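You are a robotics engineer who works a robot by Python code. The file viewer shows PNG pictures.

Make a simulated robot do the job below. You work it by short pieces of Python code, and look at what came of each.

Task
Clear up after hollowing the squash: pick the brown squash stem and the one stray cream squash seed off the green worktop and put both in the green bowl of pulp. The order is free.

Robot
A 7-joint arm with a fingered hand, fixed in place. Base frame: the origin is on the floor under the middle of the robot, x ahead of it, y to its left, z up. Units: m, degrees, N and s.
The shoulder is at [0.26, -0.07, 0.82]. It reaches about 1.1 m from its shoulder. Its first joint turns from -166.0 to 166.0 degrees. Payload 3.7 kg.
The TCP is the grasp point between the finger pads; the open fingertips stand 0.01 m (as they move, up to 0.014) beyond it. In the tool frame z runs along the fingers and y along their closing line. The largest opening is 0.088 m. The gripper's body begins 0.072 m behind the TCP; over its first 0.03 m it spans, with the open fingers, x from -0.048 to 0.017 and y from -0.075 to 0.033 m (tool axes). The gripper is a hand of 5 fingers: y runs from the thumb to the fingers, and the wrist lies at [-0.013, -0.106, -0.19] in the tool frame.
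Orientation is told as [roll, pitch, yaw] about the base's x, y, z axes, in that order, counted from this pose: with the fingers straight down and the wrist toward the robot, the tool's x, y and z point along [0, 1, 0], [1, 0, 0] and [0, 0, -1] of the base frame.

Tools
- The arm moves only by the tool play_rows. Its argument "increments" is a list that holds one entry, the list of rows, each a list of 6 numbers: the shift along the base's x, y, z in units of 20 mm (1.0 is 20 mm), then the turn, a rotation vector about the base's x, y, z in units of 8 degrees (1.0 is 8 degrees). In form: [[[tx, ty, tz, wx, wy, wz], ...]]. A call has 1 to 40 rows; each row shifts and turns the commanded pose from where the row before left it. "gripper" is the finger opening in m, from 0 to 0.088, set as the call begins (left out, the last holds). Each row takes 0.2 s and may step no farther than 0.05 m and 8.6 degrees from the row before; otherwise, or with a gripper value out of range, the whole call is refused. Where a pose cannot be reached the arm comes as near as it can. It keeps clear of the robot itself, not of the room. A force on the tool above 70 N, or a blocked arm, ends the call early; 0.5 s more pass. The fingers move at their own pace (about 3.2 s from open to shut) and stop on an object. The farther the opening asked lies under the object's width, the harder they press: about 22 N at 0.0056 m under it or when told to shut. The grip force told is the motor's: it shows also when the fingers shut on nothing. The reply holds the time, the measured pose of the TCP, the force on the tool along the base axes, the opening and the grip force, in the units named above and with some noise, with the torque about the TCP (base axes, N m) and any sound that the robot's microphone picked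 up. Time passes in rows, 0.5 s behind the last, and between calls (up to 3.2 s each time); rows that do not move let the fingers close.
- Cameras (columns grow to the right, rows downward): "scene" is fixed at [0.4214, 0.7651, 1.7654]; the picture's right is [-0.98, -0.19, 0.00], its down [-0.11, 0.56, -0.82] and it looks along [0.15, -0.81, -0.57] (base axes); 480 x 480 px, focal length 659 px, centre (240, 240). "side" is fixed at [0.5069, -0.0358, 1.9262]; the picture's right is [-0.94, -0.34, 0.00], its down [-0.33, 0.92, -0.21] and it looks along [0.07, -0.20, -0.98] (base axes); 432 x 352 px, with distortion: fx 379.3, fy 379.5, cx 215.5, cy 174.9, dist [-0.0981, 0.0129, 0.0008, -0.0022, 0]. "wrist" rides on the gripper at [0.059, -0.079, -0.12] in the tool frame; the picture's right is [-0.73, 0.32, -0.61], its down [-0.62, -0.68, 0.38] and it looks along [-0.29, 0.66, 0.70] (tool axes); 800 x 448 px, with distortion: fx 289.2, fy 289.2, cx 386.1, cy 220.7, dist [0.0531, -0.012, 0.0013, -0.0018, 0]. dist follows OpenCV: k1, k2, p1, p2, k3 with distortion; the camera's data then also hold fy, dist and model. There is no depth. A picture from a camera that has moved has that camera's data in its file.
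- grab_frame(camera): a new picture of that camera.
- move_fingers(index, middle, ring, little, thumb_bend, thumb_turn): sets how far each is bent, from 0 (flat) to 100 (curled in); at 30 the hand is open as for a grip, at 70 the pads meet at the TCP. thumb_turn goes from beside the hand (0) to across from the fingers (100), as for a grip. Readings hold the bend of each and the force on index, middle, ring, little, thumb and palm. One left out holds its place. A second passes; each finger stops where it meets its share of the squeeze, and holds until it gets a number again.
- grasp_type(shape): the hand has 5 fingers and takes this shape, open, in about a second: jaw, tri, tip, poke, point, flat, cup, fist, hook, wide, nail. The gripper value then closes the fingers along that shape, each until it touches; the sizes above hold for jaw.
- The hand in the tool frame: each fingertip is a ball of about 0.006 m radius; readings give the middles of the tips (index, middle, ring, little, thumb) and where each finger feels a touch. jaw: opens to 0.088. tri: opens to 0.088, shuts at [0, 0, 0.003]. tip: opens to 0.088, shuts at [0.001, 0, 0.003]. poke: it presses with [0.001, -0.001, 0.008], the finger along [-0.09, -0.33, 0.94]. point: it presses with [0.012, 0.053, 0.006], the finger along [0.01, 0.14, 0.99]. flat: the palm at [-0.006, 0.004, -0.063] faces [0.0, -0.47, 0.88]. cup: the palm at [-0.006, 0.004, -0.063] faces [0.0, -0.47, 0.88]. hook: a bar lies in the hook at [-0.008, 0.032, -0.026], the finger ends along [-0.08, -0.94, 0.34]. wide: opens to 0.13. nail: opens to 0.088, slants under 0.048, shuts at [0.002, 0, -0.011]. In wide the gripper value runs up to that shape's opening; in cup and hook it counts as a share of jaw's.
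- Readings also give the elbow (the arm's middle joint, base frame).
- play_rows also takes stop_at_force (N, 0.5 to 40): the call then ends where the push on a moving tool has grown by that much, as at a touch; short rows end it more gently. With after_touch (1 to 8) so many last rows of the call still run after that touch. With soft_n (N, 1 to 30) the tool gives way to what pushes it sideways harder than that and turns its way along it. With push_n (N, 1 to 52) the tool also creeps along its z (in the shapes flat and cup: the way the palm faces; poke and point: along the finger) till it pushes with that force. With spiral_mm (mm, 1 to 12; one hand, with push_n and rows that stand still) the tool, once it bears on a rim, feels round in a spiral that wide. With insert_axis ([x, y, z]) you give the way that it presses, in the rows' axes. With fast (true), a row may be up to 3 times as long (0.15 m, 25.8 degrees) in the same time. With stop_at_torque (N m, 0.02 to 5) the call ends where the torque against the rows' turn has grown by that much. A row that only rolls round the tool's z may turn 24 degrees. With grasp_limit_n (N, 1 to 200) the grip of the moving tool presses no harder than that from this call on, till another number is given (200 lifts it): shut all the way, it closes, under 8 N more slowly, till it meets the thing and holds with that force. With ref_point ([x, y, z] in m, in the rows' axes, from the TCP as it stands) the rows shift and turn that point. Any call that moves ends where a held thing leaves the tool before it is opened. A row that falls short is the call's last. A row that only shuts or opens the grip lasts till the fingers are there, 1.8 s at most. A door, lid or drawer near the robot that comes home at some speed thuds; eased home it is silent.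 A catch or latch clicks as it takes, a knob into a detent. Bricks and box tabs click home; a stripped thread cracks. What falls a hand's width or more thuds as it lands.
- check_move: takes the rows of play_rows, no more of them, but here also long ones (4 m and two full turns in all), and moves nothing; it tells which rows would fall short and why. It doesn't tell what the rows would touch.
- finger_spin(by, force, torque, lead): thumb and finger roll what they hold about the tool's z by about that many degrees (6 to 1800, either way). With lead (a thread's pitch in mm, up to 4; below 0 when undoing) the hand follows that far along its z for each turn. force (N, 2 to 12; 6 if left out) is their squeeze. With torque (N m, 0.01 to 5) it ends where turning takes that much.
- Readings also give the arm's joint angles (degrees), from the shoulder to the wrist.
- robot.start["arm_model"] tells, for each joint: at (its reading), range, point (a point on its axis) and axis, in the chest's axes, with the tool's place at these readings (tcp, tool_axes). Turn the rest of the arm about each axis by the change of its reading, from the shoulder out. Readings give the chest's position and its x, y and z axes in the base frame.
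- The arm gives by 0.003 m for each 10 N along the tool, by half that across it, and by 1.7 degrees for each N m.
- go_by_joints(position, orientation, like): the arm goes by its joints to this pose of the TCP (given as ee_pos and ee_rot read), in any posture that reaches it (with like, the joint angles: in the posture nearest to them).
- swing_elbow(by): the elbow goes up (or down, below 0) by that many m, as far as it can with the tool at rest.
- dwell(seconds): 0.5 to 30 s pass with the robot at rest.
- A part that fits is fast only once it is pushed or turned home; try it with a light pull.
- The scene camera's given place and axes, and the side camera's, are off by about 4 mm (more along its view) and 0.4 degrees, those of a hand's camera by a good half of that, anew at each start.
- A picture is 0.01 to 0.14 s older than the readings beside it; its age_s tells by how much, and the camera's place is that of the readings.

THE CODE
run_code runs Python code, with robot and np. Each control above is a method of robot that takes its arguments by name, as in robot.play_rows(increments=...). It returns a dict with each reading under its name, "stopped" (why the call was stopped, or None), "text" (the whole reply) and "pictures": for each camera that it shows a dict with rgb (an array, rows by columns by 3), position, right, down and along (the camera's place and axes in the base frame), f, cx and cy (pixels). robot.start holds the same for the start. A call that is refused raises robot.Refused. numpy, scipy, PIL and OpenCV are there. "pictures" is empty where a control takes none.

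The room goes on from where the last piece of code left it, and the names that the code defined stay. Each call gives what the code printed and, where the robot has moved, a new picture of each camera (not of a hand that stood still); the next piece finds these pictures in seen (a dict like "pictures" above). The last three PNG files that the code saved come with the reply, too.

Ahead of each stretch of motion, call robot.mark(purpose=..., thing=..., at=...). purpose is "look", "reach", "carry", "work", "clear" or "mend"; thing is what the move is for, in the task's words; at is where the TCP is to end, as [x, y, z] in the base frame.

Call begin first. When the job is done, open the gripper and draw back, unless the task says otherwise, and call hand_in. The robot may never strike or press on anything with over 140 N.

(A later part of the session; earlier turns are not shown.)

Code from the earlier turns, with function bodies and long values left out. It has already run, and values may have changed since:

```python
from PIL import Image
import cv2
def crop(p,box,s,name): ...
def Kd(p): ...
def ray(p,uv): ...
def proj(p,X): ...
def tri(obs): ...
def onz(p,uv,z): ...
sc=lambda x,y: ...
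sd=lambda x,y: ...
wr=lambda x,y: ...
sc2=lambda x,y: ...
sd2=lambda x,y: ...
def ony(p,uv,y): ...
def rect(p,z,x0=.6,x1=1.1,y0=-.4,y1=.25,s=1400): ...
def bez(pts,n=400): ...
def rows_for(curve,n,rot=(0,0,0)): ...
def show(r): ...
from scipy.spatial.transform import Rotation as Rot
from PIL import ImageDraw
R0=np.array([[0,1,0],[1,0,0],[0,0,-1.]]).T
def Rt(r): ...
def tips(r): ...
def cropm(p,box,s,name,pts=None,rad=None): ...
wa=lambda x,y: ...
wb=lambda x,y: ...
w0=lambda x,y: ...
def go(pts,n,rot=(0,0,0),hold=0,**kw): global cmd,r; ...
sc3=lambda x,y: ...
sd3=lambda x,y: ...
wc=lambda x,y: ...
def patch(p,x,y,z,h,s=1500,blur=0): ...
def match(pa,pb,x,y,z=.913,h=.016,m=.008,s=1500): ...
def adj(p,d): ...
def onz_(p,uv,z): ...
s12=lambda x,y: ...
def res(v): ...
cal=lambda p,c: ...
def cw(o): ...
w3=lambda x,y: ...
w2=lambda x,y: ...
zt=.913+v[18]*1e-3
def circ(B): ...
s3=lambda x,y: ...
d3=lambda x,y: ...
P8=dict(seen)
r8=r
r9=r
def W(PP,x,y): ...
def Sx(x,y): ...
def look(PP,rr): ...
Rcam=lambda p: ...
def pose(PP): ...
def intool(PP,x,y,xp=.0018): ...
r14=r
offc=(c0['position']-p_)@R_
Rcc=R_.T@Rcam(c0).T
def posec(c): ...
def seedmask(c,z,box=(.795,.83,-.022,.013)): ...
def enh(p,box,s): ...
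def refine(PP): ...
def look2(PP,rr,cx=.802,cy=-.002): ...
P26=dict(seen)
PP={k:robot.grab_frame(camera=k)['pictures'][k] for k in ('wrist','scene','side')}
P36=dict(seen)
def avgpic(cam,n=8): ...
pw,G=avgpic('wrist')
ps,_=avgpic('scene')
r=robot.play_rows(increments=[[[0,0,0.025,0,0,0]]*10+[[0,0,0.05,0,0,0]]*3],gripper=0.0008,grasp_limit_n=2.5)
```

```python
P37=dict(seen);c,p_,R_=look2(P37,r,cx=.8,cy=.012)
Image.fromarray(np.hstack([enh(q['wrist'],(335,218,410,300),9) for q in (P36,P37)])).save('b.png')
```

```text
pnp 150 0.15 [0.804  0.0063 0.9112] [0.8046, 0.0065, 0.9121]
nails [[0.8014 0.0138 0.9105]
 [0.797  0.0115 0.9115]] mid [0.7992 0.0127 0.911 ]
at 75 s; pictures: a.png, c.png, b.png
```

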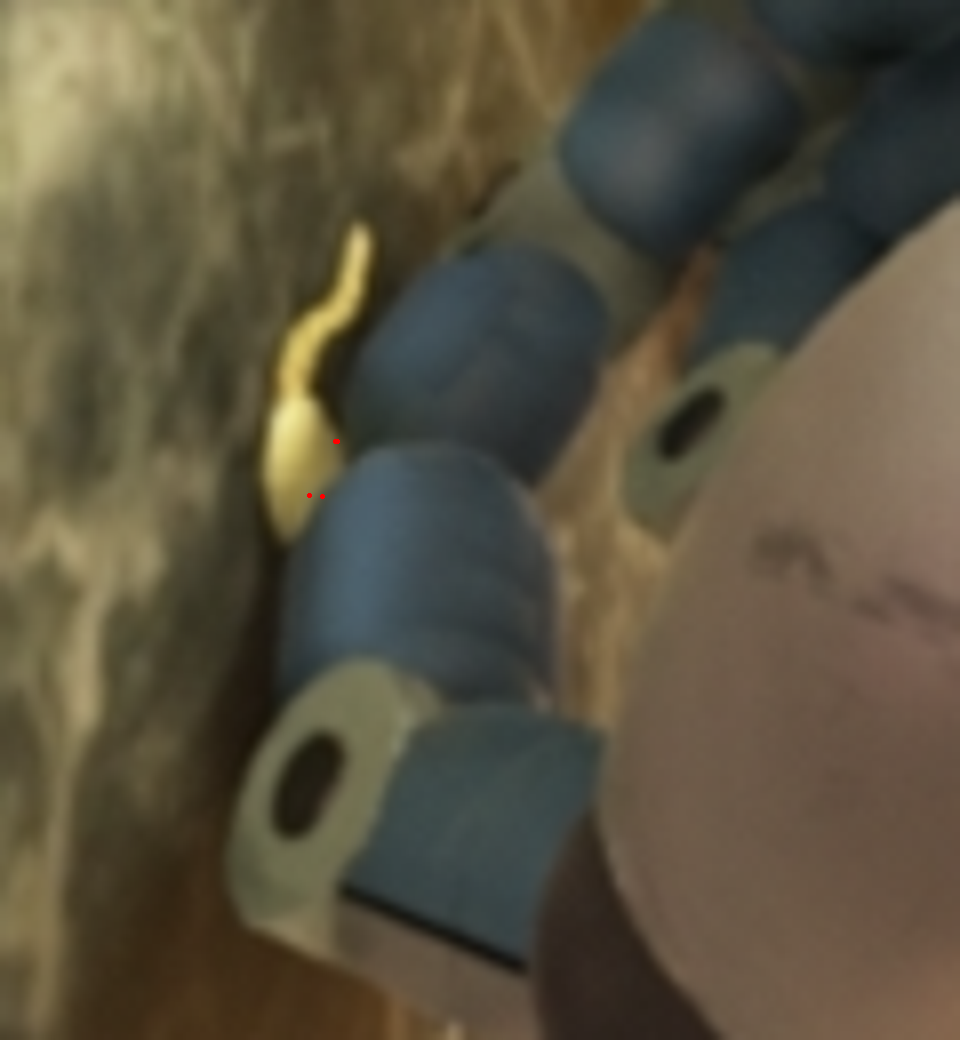

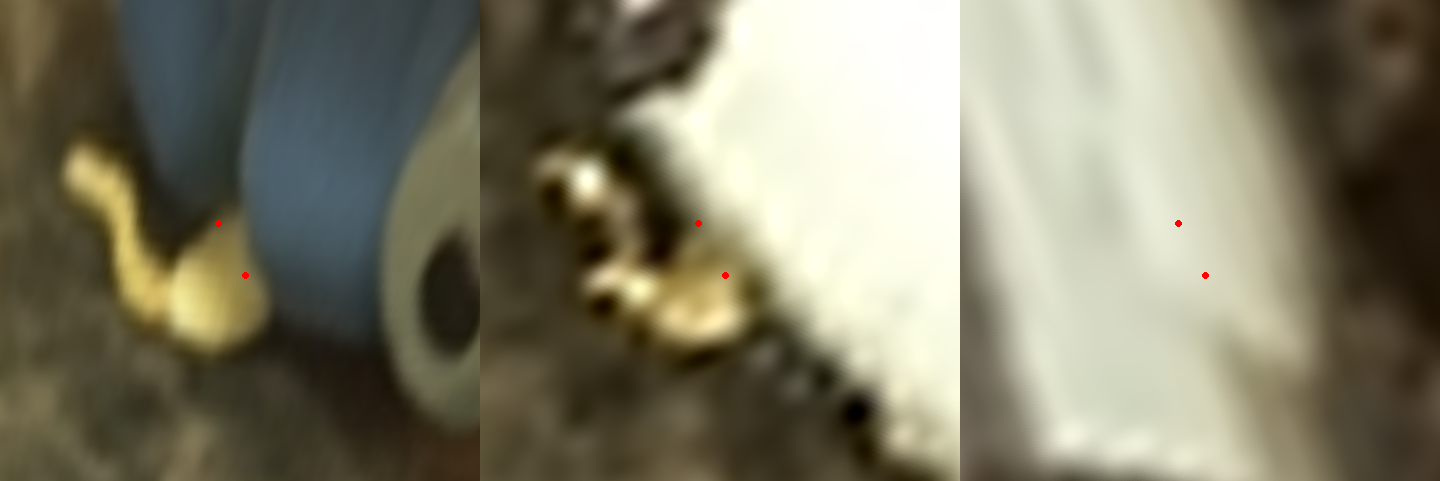

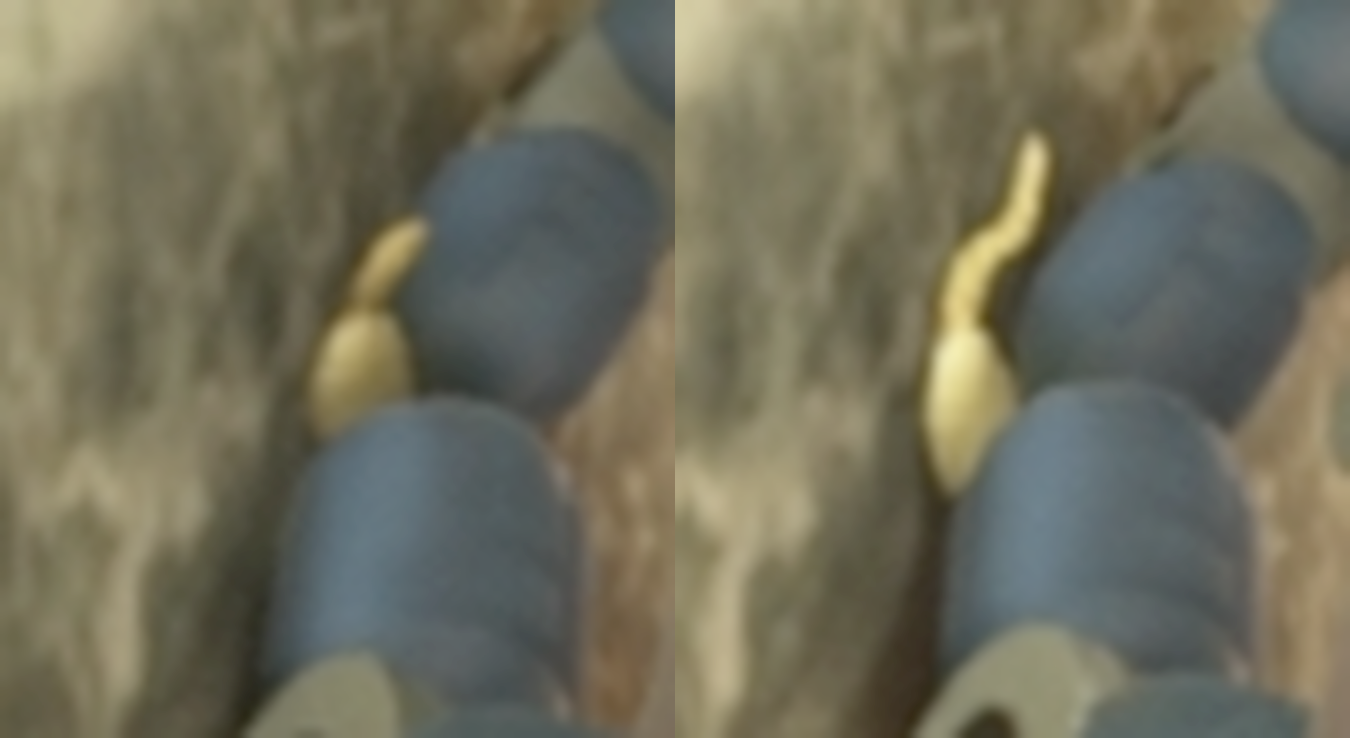

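```python
for i in range(1,38):
    q=globals().get('r%d'%i)
    if not isinstance(q,dict) or 'ee_pos' not in q: continue
    if q.get('shape')!='nail': 
        print(i,q['t'],q.get('shape'),q['width'],q['finger_force'],q.get('finger forces',q.get('finger_forces')));continue
    ft=np.array(q['fingertips'])[[0,4]]*1000
    T=q.get('touch');tt=[]
    if T is not None:
        for j,k in ((0,0),(1,4)):
            t=T[k]
            tt.append(None if (t is None or isinstance(t,str)) else (np.array(t)*1000-ft[j]).round(1).tolist())
    ff=q.get('finger forces',q.get('finger_forces'))
    tz=((tips(q)[[0,4],2]-zt-.0006)*1000).round(1)
    print(i,'t',q['t'],q['ee_pos'],q['ee_rot'],'F',q['ft_force'],'w',q['width'],q['finger_force'],'ff',ff[0],ff[4],'b',q['bend'][0],q['bend'][4],'\n     tips',ft.round(1).tolist(),'h',tz.tolist(),'touch',tt,q['stopped'] and q['stopped'][:40])
```

```text
1 5.8 jaw 0.0438 0.0 [0.1, 0.1, 0.1, 0.0, 0.1, 0.0]
2 9.2 jaw 0.0149 5.9 [1.2, 2.9, 0.0, 0.0, 3.2, 0.1]
3 10.4 jaw 0.0059 0.0 [0.0, 0.1, 0.0, 0.0, 0.0, 0.0]
4 12.7 jaw 0.0317 0.1 [0.1, 0.1, 0.0, 0.0, 0.0, 0.0]
5 14.8 jaw 0.0177 3.2 [3.1, 1.0, 0.0, 0.0, 4.0, 0.0]
6 19.4 jaw 0.018 3.9 [3.3, 0.9, 0.0, 0.1, 4.2, 0.1]
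7 t 29.1 [0.806, -0.0056, 0.9283] [0.1, 0.0, 5.2] F [0.0, 0.1, -0.2] w 0.021 0.0 ff 0.1 0.0 b 71.0 50.0 
     tips [[2.1, 16.1, -11.3], [1.4, -17.1, -11.2]] h [29.4, 29.3] touch [] None
8 t 30.3 [0.8113, -0.0063, 0.9079] [0.1, 0.0, 5.2] F [0.4, 0.1, -0.4] w 0.021 0.1 ff 0.0 0.0 b 71.0 50.0 
     tips [[2.1, 16.1, -11.3], [1.4, -17.1, -11.2]] h [9.0, 8.9] touch [] None
9 t 34.6 [0.8112, -0.0077, 0.9049] [0.2, -0.1, 5.2] F [0.7, -1.0, 4.7] w 0.0002 4.9 ff 0.0 0.0 b 77.0 50.0 
     tips [[5.5, 0.6, -10.4], [2.1, -8.0, -12.9]] h [5.1, 7.6] touch [] None
10 t 35.9 [0.8101, -0.0078, 0.9108] [0.1, 0.0, 5.2] F [-0.3, 0.1, 0.5] w 0.0002 4.7 ff 0.0 0.0 b 77.0 50.0 
     tips [[3.4, 1.1, -10.9], [2.1, -8.0, -12.9]] h [11.5, 13.5] touch [] stopped in row 2: the held thing left th
11 t 37.2 [0.8031, -0.0014, 0.9109] [0.0, -2.0, 16.4] F [1.0, 0.0, -0.1] w 0.0131 0.0 ff 0.1 0.0 b 72.0 50.0 
     tips [[1.8, 13.6, -9.9], [1.2, -13.0, -12.6]] h [11.1, 12.8] touch [] None
12 t 39.6 [0.8041, -0.0041, 0.9065] [-0.3, -8.1, 16.8] F [0.3, 0.7, 4.5] w 0.0138 0.1 ff 0.1 4.3 b 72.0 50.0 
     tips [[1.8, 13.6, -9.9], [2.6, -12.5, -12.2]] h [8.0, 6.6] touch [None, [-2.6, -1.8, 6.4]] None
13 t 41.7 [0.8037, -0.004, 0.9054] [-0.2, -8.1, 16.8] F [1.4, 1.1, 3.5] w 0.0045 0.2 ff 0.1 3.3 b 74.0 51.0 
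     tips [[3.3, 7.9, -10.2], [1.8, -7.8, -12.1]] h [6.4, 6.1] touch [None, [-0.2, -1.3, 6.0]] None
14 t 43.3 [0.8034, -0.003, 0.9057] [0.0, -3.8, 16.8] F [0.2, 1.7, 2.5] w 0.0087 0.1 ff 0.1 2.7 b 73.0 50.0 
     tips [[2.4, 9.9, -10.4], [1.6, -12.0, -11.0]] h [6.5, 5.7] touch [None, [0.1, -0.1, 6.3]] None
15 t 45.5 [0.8022, -0.0036, 0.9052] [-0.1, -1.2, 16.8] F [0.6, 0.4, 2.1] w 0.0031 3.7 ff 2.6 0.0 b 76.0 52.0 
     tips [[3.3, 5.4, -11.3], [1.8, -6.8, -12.6]] h [6.4, 7.4] touch [[2.7, -4.9, 2.5], None] None
16 t 46.5 [0.8021, -0.0037, 0.9122] [-0.1, -1.2, 16.8] F [-0.4, -0.3, 0.3] w 0.0023 0.1 ff 0.0 0.1 b 74.0 52.0 
     tips [[2.8, 7.0, -9.7], [2.3, -8.2, -11.2]] h [11.8, 13.0] touch [] stopped in row 4: the held thing left th
17 t 48.8 [0.8053, -0.0097, 0.9128] [-28.1, -3.8, 26.1] F [0.9, -0.1, -0.1] w 0.0087 0.1 ff 0.1 0.0 b 73.0 50.0 
     tips [[2.9, 11.0, -10.2], [2.1, -12.9, -11.0]] h [10.9, 10.4] touch [] None
18 t 50.0 [0.8061, -0.008, 0.9072] [-27.9, -3.8, 26.0] F [0.6, -0.7, 4.5] w 0.012 0.0 ff 0.4 3.5 b 73.0 50.0 
     tips [[1.9, 12.8, -11.9], [0.7, -12.4, -11.5]] h [7.4, 6.0] touch [[3.3, -5.0, 6.8], [5.4, 4.5, 5.8]] None
19 t 51.0 [0.8063, -0.0077, 0.907] [-28.1, -3.9, 25.9] F [0.6, -1.7, 3.2] w 0.0117 0.8 ff 2.2 1.9 b 73.0 50.0 
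     tips [[2.2, 10.8, -10.6], [1.7, -12.9, -13.0]] h [5.8, 6.6] touch [[3.9, -3.9, 6.0], [4.2, 4.1, 7.2]] None
20 t 52.0 [0.8063, -0.0077, 0.9069] [-28.0, -3.9, 26.0] F [1.0, 0.1, 3.8] w 0.0102 2.3 ff 2.1 1.4 b 74.0 50.0 
     tips [[2.5, 9.6, -11.0], [1.2, -10.3, -12.9]] h [5.9, 6.8] touch [[4.4, -3.8, 6.3], [4.9, 1.2, 5.8]] None
21 t 53.4 [0.8061, -0.0078, 0.9072] [-27.8, -5.9, 26.0] F [-0.1, -0.5, 1.8] w 0.0066 2.8 ff 0.4 1.6 b 74.0 50.0 
     tips [[3.0, 7.5, -10.6], [2.4, -9.4, -12.6]] h [5.7, 6.0] touch [[3.0, -2.3, 5.3], [3.3, -2.4, 4.9]] stopped in row 4: the held thing left th
22 t 54.9 [0.8059, -0.0079, 0.9077] [-27.8, -5.9, 25.9] F [0.6, 0.4, 0.7] w 0.0043 0.4 ff 1.0 0.6 b 74.0 51.0 
     tips [[3.3, 7.7, -9.8], [2.9, -7.2, -11.8]] h [5.4, 5.8] touch [[2.8, -4.3, 5.2], [3.3, -0.9, 6.2]] None
23 t 55.6 [0.806, -0.0081, 0.9077] [-27.8, -5.9, 25.9] F [-0.3, 0.4, 2.4] w 0.0039 1.9 ff 0.8 1.1 b 75.0 51.0 
     tips [[3.1, 6.7, -10.8], [2.9, -7.2, -11.8]] h [6.2, 5.8] touch [[3.2, -1.9, 5.9], [2.9, -2.6, 6.4]] None
24 t 56.8 [0.8049, -0.0076, 0.9131] [-27.9, -5.9, 25.9] F [0.0, -0.2, 0.9] w 0.0033 0.1 ff 0.1 0.1 b 75.0 51.0 
     tips [[2.5, 7.7, -9.6], [2.9, -7.2, -11.8]] h [11.0, 11.2] touch [] stopped in row 5: the held thing left th
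25 t 58.8 [0.8058, -0.0048, 0.9079] [-30.2, -5.1, 27.0] F [-0.8, -0.5, 4.0] w 0.0096 0.1 ff 0.0 3.9 b 73.0 50.0 
     tips [[2.1, 11.5, -10.2], [0.6, -10.8, -11.8]] h [6.4, 6.6] touch [None, [4.1, 2.0, 5.9]] None
26 t 61.2 [0.8064, -0.0054, 0.9086] [-30.1, -5.2, 27.0] F [1.7, -0.3, 2.8] w 0.0 2.7 ff 5.7 0.1 b 76.0 55.0 
     tips [[2.9, 3.9, -9.5], [2.5, -5.1, -11.8]] h [5.5, 6.8] touch [[1.7, -4.0, 2.5], None] None
27 t 62.9 [0.8012, 0.0072, 0.9125] [-36.0, -4.7, 24.9] F [-0.4, -0.1, -0.1] w 0.0084 0.0 ff 0.1 0.0 b 73.0 50.0 
     tips [[2.1, 11.3, -10.2], [1.6, -10.6, -10.9]] h [10.2, 9.3] touch [] None
28 t 64.0 [0.7996, 0.0064, 0.9088] [-35.9, -4.8, 24.9] F [0.0, -0.9, 0.2] w 0.0093 0.2 ff 0.1 1.7 b 73.0 50.0 
     tips [[2.1, 11.3, -10.2], [1.3, -11.0, -11.7]] h [6.5, 6.3] touch [None, [4.9, 4.3, 5.9]] None
29 t 65.0 [0.7996, 0.0062, 0.9086] [-35.9, -4.7, 25.0] F [-0.7, -1.1, 1.4] w 0.0083 1.6 ff 0.0 1.5 b 74.0 50.0 
     tips [[3.4, 9.0, -11.8], [1.0, -10.0, -11.5]] h [6.7, 6.3] touch [None, [5.0, 4.6, 5.1]] stopped in row 3: the held thing left th
30 t 66.0 [0.7996, 0.0062, 0.9086] [-35.9, -4.7, 24.9] F [-0.7, -0.5, 1.7] w 0.008 1.7 ff 0.0 1.5 b 74.0 50.0 
     tips [[3.4, 9.0, -11.8], [1.0, -10.0, -11.5]] h [6.7, 6.3] touch [None, [4.3, 3.7, 5.4]] None
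31 t 67.2 [0.8001, 0.0064, 0.9086] [-35.9, -4.8, 24.9] F [-0.2, 0.7, 2.3] w 0.0042 2.9 ff 2.8 2.2 b 75.0 51.0 
     tips [[2.7, 6.4, -10.7], [0.6, -7.3, -11.8]] h [6.0, 6.9] touch [[3.4, -2.0, 6.0], [1.5, 3.8, 5.5]] None
32 t 68.4 [0.7995, 0.0042, 0.9108] [-35.9, -4.7, 24.9] F [0.1, -0.1, 0.2] w 0.0031 1.8 ff 0.5 0.4 b 75.0 52.0 
     tips [[2.7, 6.4, -10.7], [1.6, -7.4, -12.3]] h [8.2, 9.0] touch [[4.0, -2.9, 5.4], [1.5, 4.0, 6.2]] None
33 t 69.3 [0.7997, 0.0051, 0.9133] [-35.9, -4.8, 24.9] F [0.0, -0.3, 0.3] w 0.0 2.0 ff 0.0 0.0 b 75.0 57.0 
     tips [[4.6, 4.4, -9.4], [2.6, -5.0, -11.9]] h [8.4, 10.8] touch [] stopped in row 4: the held thing left th
34 t 70.7 [0.8039, 0.0054, 0.9139] [-35.0, -3.3, 37.0] F [0.6, -0.2, -1.1] w 0.0078 0.0 ff 0.1 0.0 b 73.0 50.0 
     tips [[1.7, 9.9, -10.0], [3.0, -10.6, -12.7]] h [11.5, 11.7] touch [] None
35 t 72.0 [0.8036, 0.0059, 0.9092] [-35.1, -3.3, 36.9] F [0.9, -1.2, 6.3] w 0.0093 0.0 ff 2.2 3.3 b 73.0 50.0 
     tips [[2.6, 10.9, -9.8], [1.4, -11.3, -12.4]] h [6.1, 7.7] touch [[2.6, -4.1, 5.4], [4.5, 4.0, 6.9]] None
36 t 73.4 [0.8036, 0.0063, 0.9088] [-35.1, -3.4, 36.9] F [0.9, -0.3, 5.8] w 0.0051 5.1 ff 4.7 3.3 b 75.0 50.0 
     tips [[2.6, 7.6, -11.8], [2.0, -6.7, -12.9]] h [7.2, 7.6] touch [[2.0, -4.7, 4.9], [3.7, 3.7, 5.5]] None
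37 t 75.5 [0.8046, 0.0065, 0.9121] [-35.1, -3.3, 36.8] F [-0.6, -0.2, -0.3] w 0.0 2.3 ff 0.0 0.0 b 75.0 55.0 
     tips [[3.0, 5.3, -10.0], [2.4, -4.9, -11.5]] h [8.6, 9.6] touch [] stopped in row 9: the held thing left th
at 75 s; pictures: none, as the robot has not moved
```

```python
print([i for i in range(1,38) if 'P%d'%i in globals()])
def strip(ids,box=(345,205,435,305),s=5):
    out=[]
    for i in ids:
        a=Image.fromarray(enh(globals()['P%d'%i]['wrist'],box,s));ImageDraw.Draw(a).text((5,5),str(i),fill='red');out.append(np.asarray(a))
    return np.hstack(out)
Image.fromarray(np.vstack([strip([8,9,10,12]),strip([13,14,15,16])])).save('a.png')
Image.fromarray(np.vstack([strip([21,22,23,24]),strip([25,26,31,32])])).save('b.png')
```

```text
[1, 2, 3, 4, 5, 6, 7, 8, 9, 10, 11, 12, 13, 14, 15, 16, 17, 18, 19, 20, 21, 22, 23, 24, 25, 26, 27, 28, 29, 30, 31, 32, 33, 34, 35, 36, 37]
at 75 s; pictures: a.png, b.png
```

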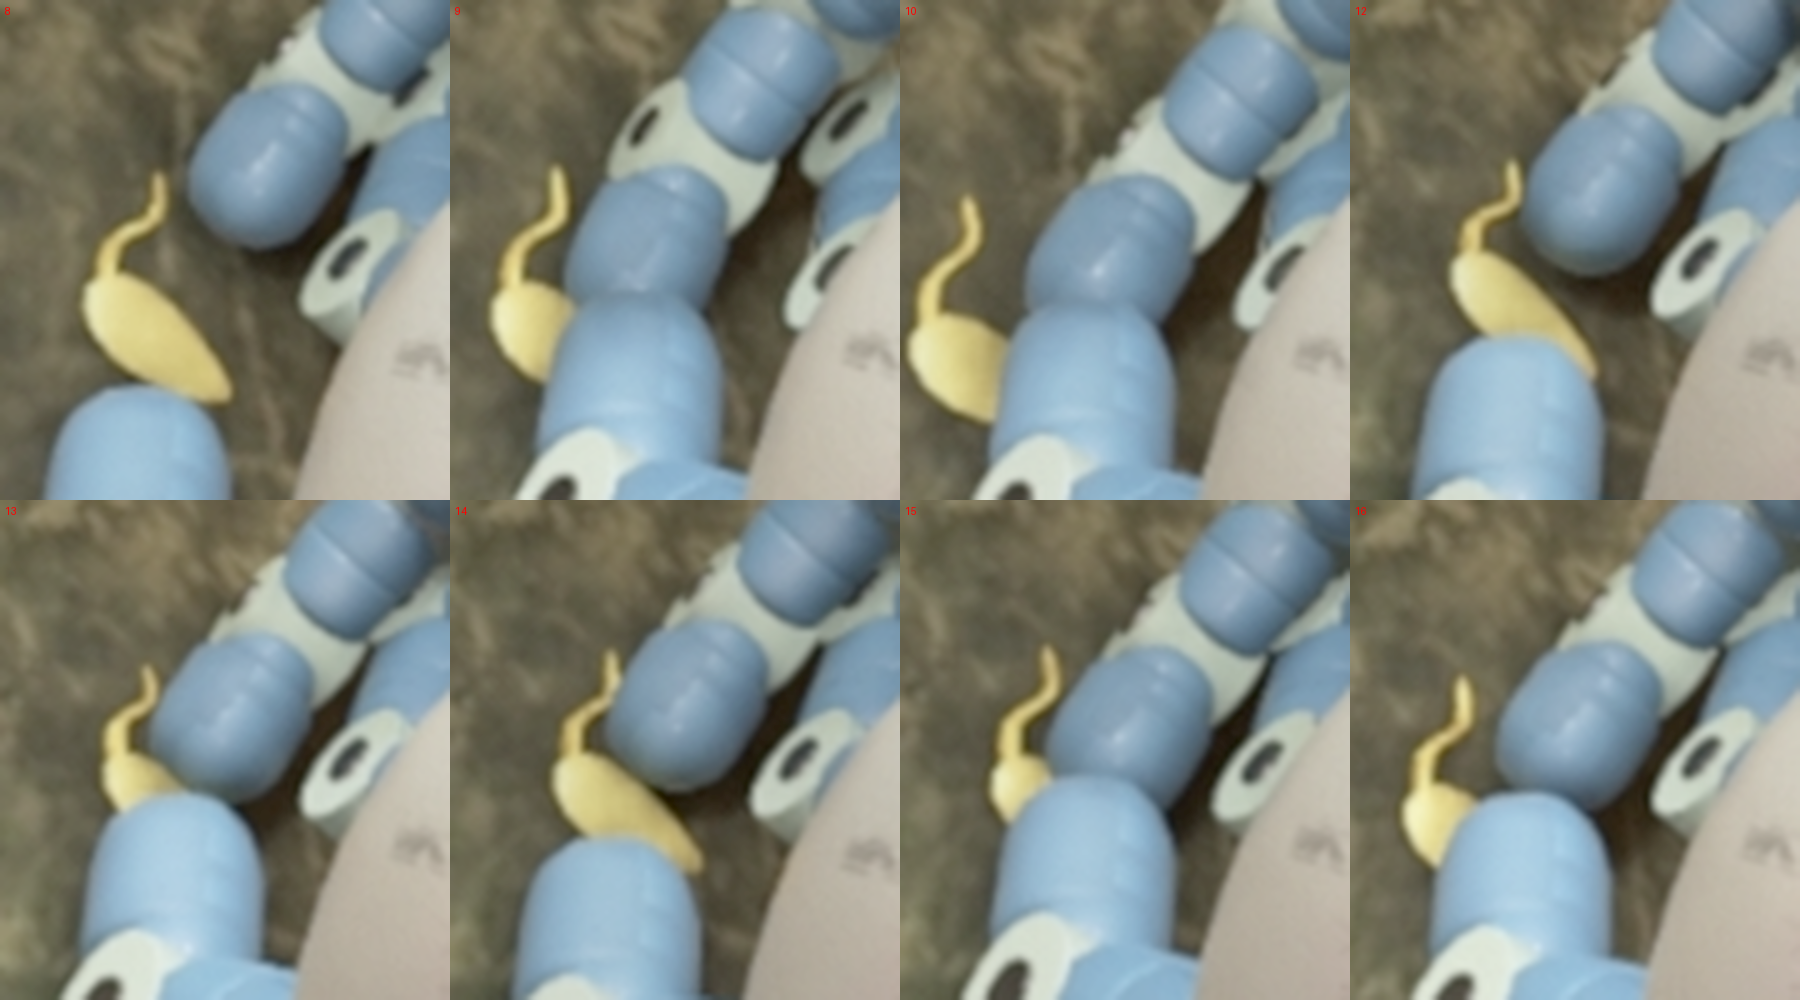

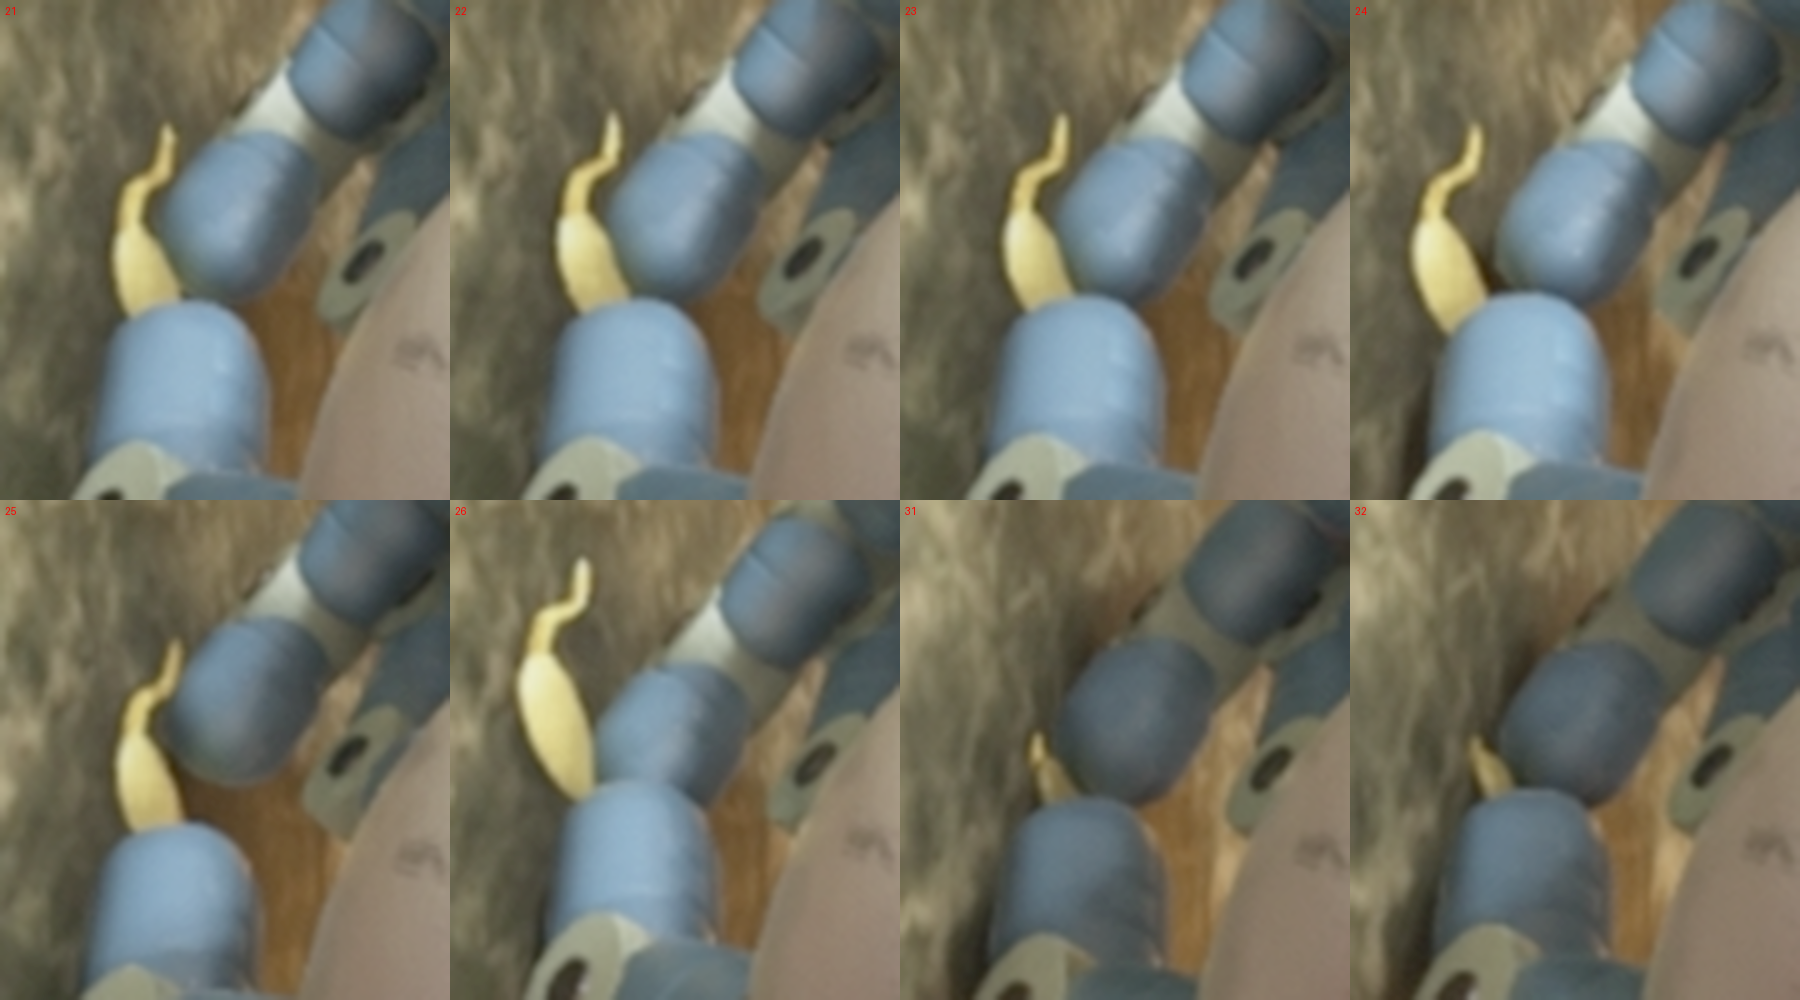

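```python
Image.fromarray(strip([8,9,14],box=(335,140,500,380),s=4)).save('a.png')
```

```text
at 75 s; pictures: a.png
```

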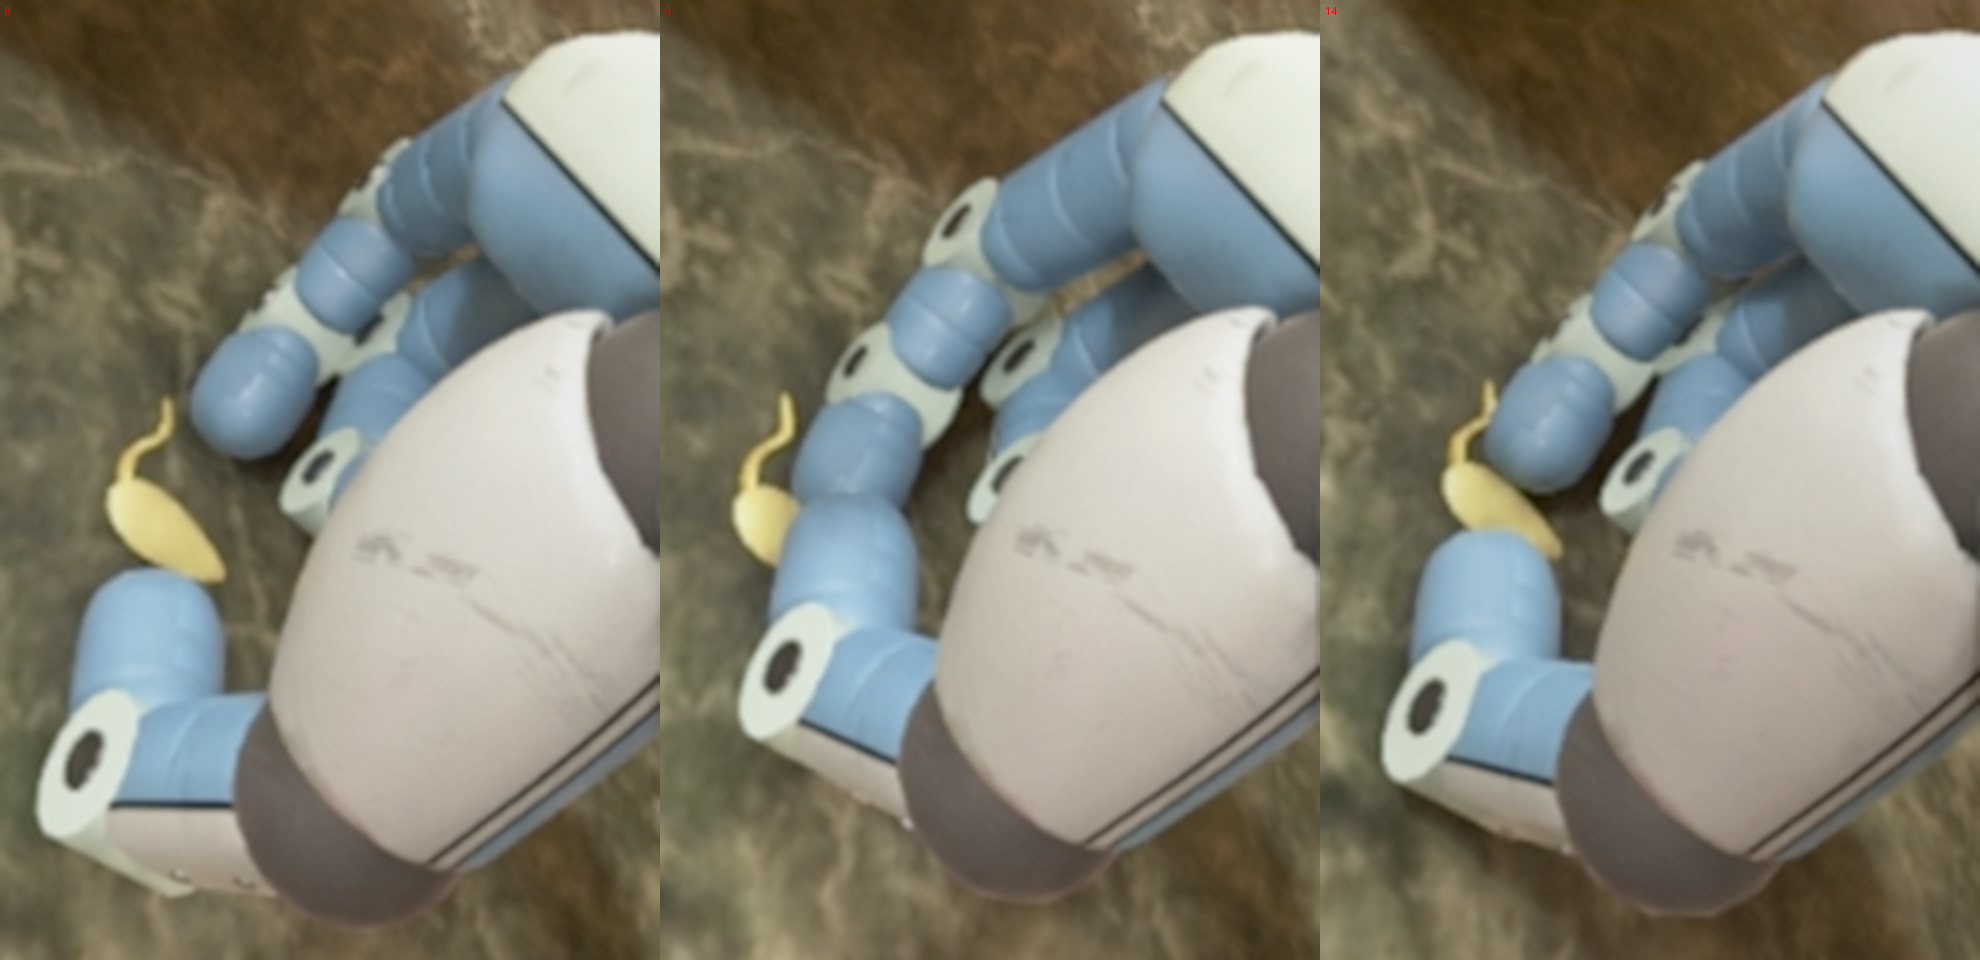

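```python
def toolray(uv):
    K,d=Kd(P8['wrist']);n=cv2.undistortPoints(np.array([[uv]],float),K,d)[0,0]
    return offc,Rcc@np.r_[n,1]
print(offc,Rcc.round(2))
for nm,uv,rr,k in (('th8',(84,760),r8,4),('th9',(782-660,667),r9,4),('th14',(1427-1320,705),r14,4),('dip9',(854-660,361),r9,0),('pip9',(955-660,221),r9,0),('dip14',(1555-1320,333),r14,0)):
    o,vv=toolray((335+uv[0]/4-.5,140+uv[1]/4-.5));t=np.array(rr['fingertips'][k])
    print(nm,t*1000)
    for x in (.005,.007,.009,.011,.013,.015):
        X=o+vv*(x-o[0])/vv[0];dl=(t-X)*1000
        print('   ',(X*1000).round(1),'len',np.linalg.norm(dl).round(1),'slant',np.degrees(np.arctan2(abs(dl[1]),dl[2])).round(0))
```

```text
[ 0.05520569 -0.07628687 -0.11544959] [[-0.73 -0.62 -0.29]
 [ 0.32 -0.68  0.66]
 [-0.61  0.38  0.7 ]]
th8 [  1.4 -17.1 -11.2]
    [  5.  -34.9 -14.1] len 18.4 slant 81.0
    [  7.  -36.6 -18.1] len 21.4 slant 71.0
    [  9.  -38.2 -22.1] len 25.0 slant 63.0
    [ 11.  -39.9 -26.2] len 28.9 slant 57.0
    [ 13.  -41.5 -30.2] len 33.0 slant 52.0
    [ 15.  -43.2 -34.2] len 37.4 slant 49.0
th9 [  2.1  -8.  -12.9]
    [  5.  -24.8 -13.8] len 17.1 slant 87.0
    [  7.  -26.8 -17.9] len 20.1 slant 75.0
    [  9.  -28.9 -21.9] len 23.8 slant 67.0
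    [ 11.  -30.9 -26. ] len 27.9 slant 60.0
    [ 13. -33. -30.] len 32.2 slant 56.0
    [ 15.  -35.  -34.1] len 36.7 slant 52.0
th14 [  1.6 -12.  -11. ]
    [  5.  -29.1 -14. ] len 17.7 slant 80.0
    [  7.  -31.  -18.1] len 21.0 slant 70.0
    [  9.  -32.9 -22.1] len 24.8 slant 62.0
    [ 11.  -34.7 -26.1] len 28.9 slant 56.0
    [ 13.  -36.6 -30.2] len 33.2 slant 52.0
    [ 15.  -38.5 -34.2] len 37.7 slant 49.0
dip9 [  5.5   0.6 -10.4]
    [ 5.  28.5  3.2] len 31.1 slant 116.0
    [ 7.  24.3 -1.5] len 25.4 slant 111.0
    [ 9.  20.2 -6.2] len 20.3 slant 102.0
    [ 11.  16. -11.] len 16.3 slant 88.0
    [ 13.   11.8 -15.7] len 14.5 slant 65.0
    [ 15.    7.6 -20.4] len 15.5 slant 35.0
pip9 [  5.5   0.6 -10.4]
    [ 5.  51.9 -9.1] len 51.4 slant 91.0
    [  7.   46.8 -13.3] len 46.4 slant 86.0
    [  9.   41.7 -17.6] len 41.9 slant 80.0
    [ 11.   36.6 -21.8] len 38.2 slant 72.0
    [ 13.   31.5 -26. ] len 35.4 slant 63.0
    [ 15.   26.4 -30.3] len 33.9 slant 52.0
dip14 [  2.4   9.9 -10.4]
    [ 5.  29.4 -5.8] len 20.2 slant 103.0
    [  7.   25.2 -10.1] len 16.0 slant 91.0
    [  9.   21.  -14.5] len 13.5 slant 70.0
    [ 11.   16.8 -18.9] len 13.9 slant 39.0
    [ 13.   12.6 -23.2] len 16.9 slant 12.0
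    [ 15.    8.4 -27.6] len 21.4 slant 5.0
at 75 s; pictures: none, as the robot has not moved
```

```python
import time,os
print(os.cpu_count())
CC={}
t0=time.time()
for i in (7,8,10,11,12,13,14,15,16,17,19,20,21,22,23,24,25,26,27,28,29,31,32,33,34,35,36,37):
    try:
        c,k,e=refine(globals()['P%d'%i]);CC[i]=c;p,R=posec(c);q=globals()['r%d'%i]
        h=((np.array(q['fingertips'])[[0,4]]@R.T+p)[:,2]-zt)*1000
        print(i,k,round(e,2),((p-q['ee_pos'])*1000).round(1),Rot.from_matrix(R@R0.T).as_euler('xyz',degrees=True).round(1),h.round(1))
    except Exception as ex: print(i,ex)
    if time.time()-t0>50: break
```

```text
2
7 183 0.14 [ 0.9 -0.6 -0.3] [ 0.1 -0.1  5.3] [29.7 29.6]
8 167 0.16 [-0.2 -0.6 -0.2] [ 0.1 -0.1  5.3] [9.4 9.3]
10 181 0.16 [ 0.4  0.8 -0.1] [ 0.  -0.1  5.3] [12. 14.]
11 156 0.13 [ 0.4 -0.1  0.5] [-0.1 -2.  16.3] [12.1 13.9]
12 151 0.13 [-0.8 -0.2 -0.6] [-0.2 -8.1 16.9] [8.  6.6]
13 152 0.13 [0.  0.1 0. ] [-0.2 -8.1 16.8] [7.  6.7]
at 75 s; pictures: none, as the robot has not moved
```

```python
t0=time.time()
for i in (15,26,31,32,36,37):
    c,k,e=refine(globals()['P%d'%i]);CC[i]=c;p,R=posec(c);q=globals()['r%d'%i]
    h=((np.array(q['fingertips'])[[0,4]]@R.T+p)[:,2]-zt)*1000
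    print(i,k,round(e,2),((p-q['ee_pos'])*1000).round(1),Rot.from_matrix(R@R0.T).as_euler('xyz',degrees=True).round(1),h.round(1))
Image.fromarray(np.hstack([enh(P8['wrist'],(352,235,400,295),14),enh(P26['wrist'],(345,212,393,272),14),enh(P37['wrist'],(345,225,393,285),14)])).save('a.png')
Image.fromarray(np.hstack([rect(CC[8],zt+.001,.79,.83,-.025,.015,15000),rect(CC[7],zt+.001,.79,.83,-.025,.015,15000),rect(CC[26],zt+.001,.78,.82,-.01,.03,15000)])).save('b.png')
```

```text
15 161 0.15 [ 0.7 -0.6 -0.8] [-0.  -1.4 16.9] [6.2 7.2]
26 140 0.15 [-0.3  0.8  0.5] [-30.1  -5.3  27. ] [6.6 8. ]
31 131 0.15 [ 0.1 -0.1  0.2] [-35.9  -4.9  25. ] [6.8 7.7]
32 133 0.15 [ 0.1  0.9 -0.5] [-35.9  -4.9  24.9] [8.3 9.1]
36 137 0.15 [-0.7 -0.2 -0.6] [-35.   -3.5  37.1] [7.2 7.5]
37 150 0.15 [-0.6 -0.2 -0.9] [-35.1  -3.4  36.9] [8.3 9.3]
at 75 s; pictures: b.png
```

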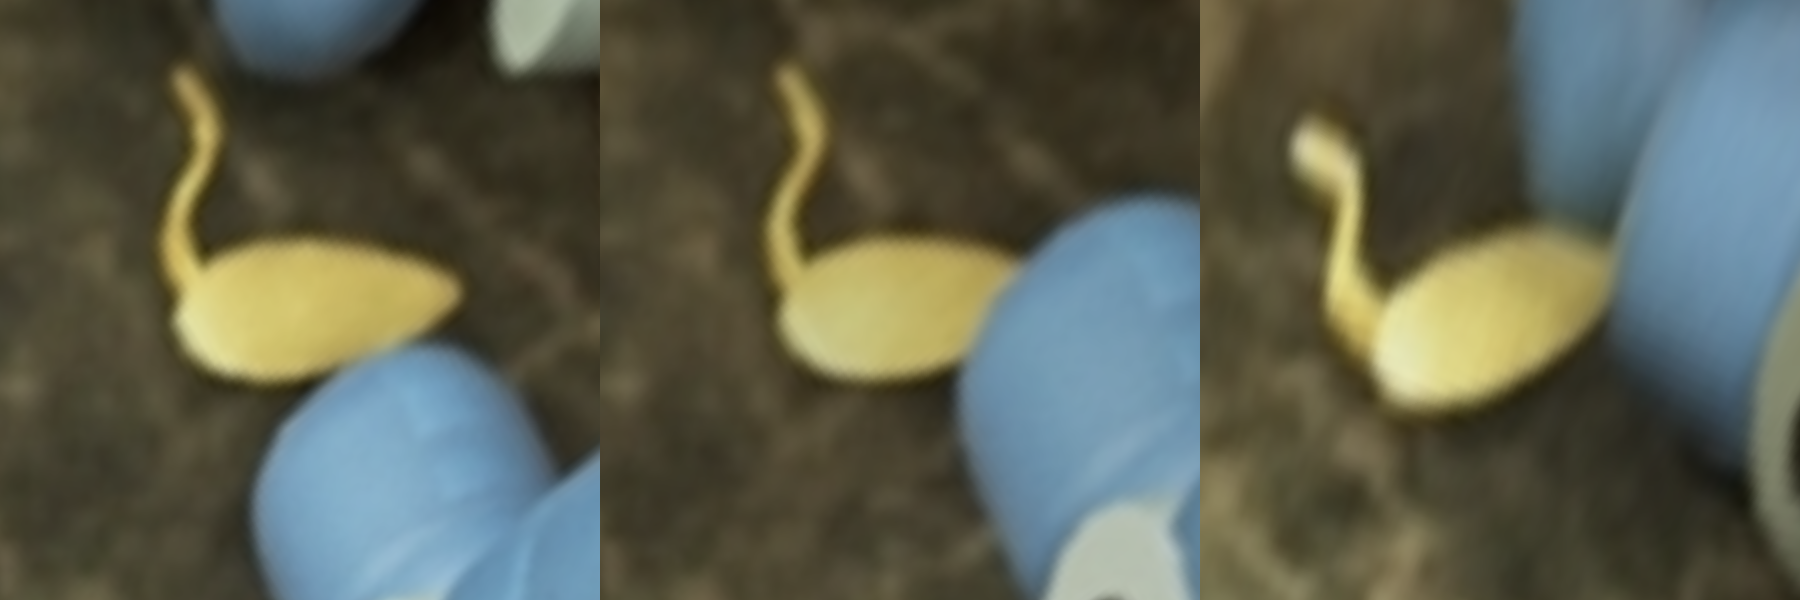

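```python
t0=time.time()
for i in (14,16,23,25,35):
    CC[i]=refine(globals()['P%d'%i])[0]
# seed template from P8 (rect 15000 px/m, top-left = x .83, y .015)
def px2w(u,v_): return np.array([.83-v_/15000,.015-u/15000])
B0=px2w(177,321);T0=px2w(461,293);ax=(T0-B0)/np.linalg.norm(T0-B0);nx=np.array([-ax[1],ax[0]])
tail=np.array([[(px2w(*q)-B0)@ax,(px2w(*q)-B0)@nx] for q in [(190,280),(176,240),(185,195),(205,150),(205,120),(183,72)]])
print(np.linalg.norm(T0-B0),tail*1000)
s_=np.linspace(0,.0188,40);wd=np.where(s_<.0075,.0045*np.sqrt(np.clip(1-((s_-.0075)/.0075)**2,0,1)),.0045*np.clip(1-((s_-.0075)/.0113)**2,0,1)**.72)
outl=np.r_[np.c_[s_,wd],np.c_[s_,-wd][::-1]]
def seedpts(b,ang,loc):
    a=np.array([np.cos(ang),np.sin(ang)]);n=np.array([-a[1],a[0]]);return b+loc[:,:1]*a+loc[:,1:]*n
from scipy.ndimage import map_coordinates,gaussian_filter
from scipy.optimize import minimize
tl=np.c_[np.interp(np.linspace(0,5,25),range(6),tail[:,0]),np.interp(np.linspace(0,5,25),range(6),tail[:,1])]
def over(i,b=None,ang=None,S=12000,H=.02):
    c=CC[i];p,R=posec(c);q=globals()['r%d'%i];ft=np.array(q['fingertips'])[[0,4]];T_=ft@R.T+p;cx,cy=T_.mean(0)[:2]
    im=Image.fromarray(rect(c,zt+.001,cx-H,cx+H,cy-H,cy+H,S)).resize((int(2*H*S),)*2);d=ImageDraw.Draw(im)
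    f=lambda X:[((cy+H-g[1])*S,(cx+H-g[0])*S) for g in X]
    th=np.linspace(0,2*np.pi,40)
    for k,(sg,hw) in enumerate(((-1,.0036),(1,.0046))):
        d.line(f(T_[k,:2]+.0036*np.c_[np.cos(th),np.sin(th)]),fill='cyan')
        d.line(f((ft[k]+np.array([[hw,sg*.004,.0059],[-hw,sg*.004,.0059]]))@R.T+p),fill='red')
    if b is not None:
        d.line(f(seedpts(np.array(b),np.radians(ang),outl)),fill='magenta');d.line(f(seedpts(np.array(b),np.radians(ang),tl)),fill='magenta')
    d.text((4,4),'%d  %.4f %.4f'%(i,cx,cy),fill='white');return np.asarray(im)
def fitseed(i):
    c=CC[i];a=np.asarray(c['rgb'],float);Y=gaussian_filter(np.clip((a[...,0]+a[...,1])/2-.6*a[...,2],0,None),.5)
    p,R=posec(c);q=globals()['r%d'%i];yaw=q['ee_rot'][2]
    m=outl[:,0]<.005;o=outl[m];nr=(o-[.005,0]);nr/=np.linalg.norm(nr,axis=1)[:,None]
    def val(x,loc):
        X=seedpts(x[:2]/1000,np.radians(x[2]),loc);uv=proj(c,np.c_[X,np.full(len(X),zt+.001)]);return map_coordinates(Y,uv.T[::-1],order=1).mean()
    cost=lambda x:-(val(x,tl)-.5*val(x,tl+[.0015,0])-.5*val(x,tl-[.0015,0])+val(x,o-nr*.0006)-val(x,o+nr*.0008))
    c0=(np.array([.009,0,-.005])@R.T+p)[:2]*1000
    g=[np.r_[c0+[dx,dy],yaw-90+da] for dx in range(-6,7,2) for dy in range(-4,13,2) for da in (-15,0,15)]
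    g.sort(key=cost);res=min((minimize(cost,x,method='Nelder-Mead',options=dict(initial_simplex=x+np.r_[[[0,0,0]],np.diag([1,1,5])],xatol=.03,fatol=.05)) for x in g[:3]),key=lambda s:s.fun)
    return res.x[:2]/1000,res.x[2]
print(time.time()-t0)
```

```text
0.019025129580519436 [[ 1.13066831  2.63511127]
 [ 0.46348056  5.38048606]
 [ 1.3549331   8.30714155]
 [ 2.97618063 11.16184542]
 [ 3.17241232 13.15219542]
 [ 2.02679303 16.48065866]]
39.03883719444275
at 75 s; pictures: none, as the robot has not moved
```

```python
FS={i:fitseed(i) for i in (12,13,14,15,16,23,25,35,36,37)}
for i in FS: print(i,FS[i][0].round(4),round(FS[i][1],1))
Image.fromarray(np.vstack([np.hstack([over(i,*FS[i]) for i in ids]) for ids in ((12,13,14,15),(23,25,36,37))])).save('a.png')
```

```text
12 [0.8001 0.0059] -73.8
13 [0.7996 0.0062] -67.8
14 [0.7995 0.0062] -68.3
15 [0.7972 0.0067] -66.9
16 [0.7973 0.0066] -65.8
23 [0.7989 0.0086] -67.8
25 [0.7985 0.0089] -67.4
35 [0.7948 0.0169] -51.6
36 [0.7942 0.0185] -64.6
37 [0.7926 0.0177] -52.8
at 75 s; pictures: a.png
```

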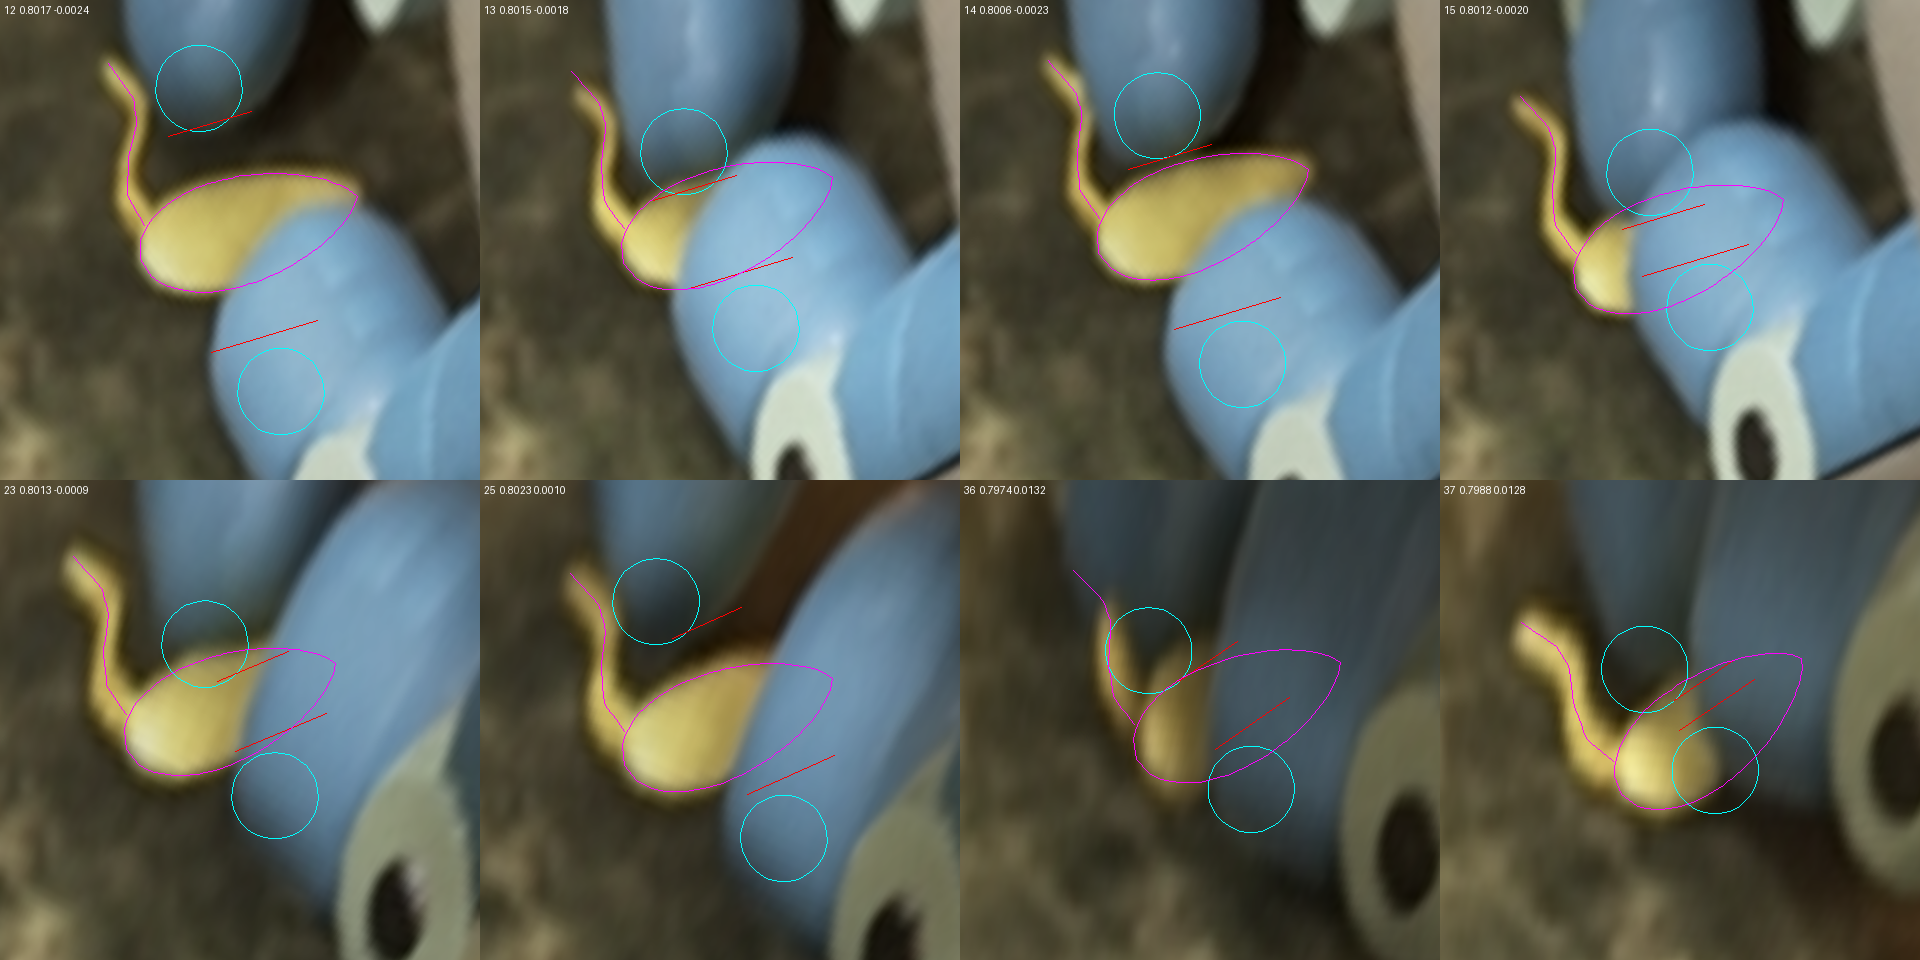

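```python
S0=robot.start['pictures']
ims=[rect(q,zt,.68,.82,-.07,.07,3400) for q in (CC[7],CC[37],cal(S0['scene'],'scene'),cal(S0['side'],'side'))]
im=Image.fromarray(np.hstack(ims));d=ImageDraw.Draw(im)
for x in (.70,.71,.72,.73,.74):
    for o in range(4):
        d.line([(o*ims[0].shape[1],(.82-x)*3400),(o*ims[0].shape[1]+25,(.82-x)*3400)],fill='red');d.text((o*ims[0].shape[1]+28,(.82-x)*3400-5),str(x),fill='red')
im.save('a.png')
Image.fromarray(enh(S0['scene'],(100,230,250,480),5)).save('b.png')
Image.fromarray(np.vstack([np.hstack([np.asarray(globals()['P%d'%i]['wrist']['rgb']).astype(np.uint8) for i in ids]) for ids in ((1,6),(7,8))])).save('c.png')
```

```text
at 75 s; pictures: a.png, b.png, c.png
```

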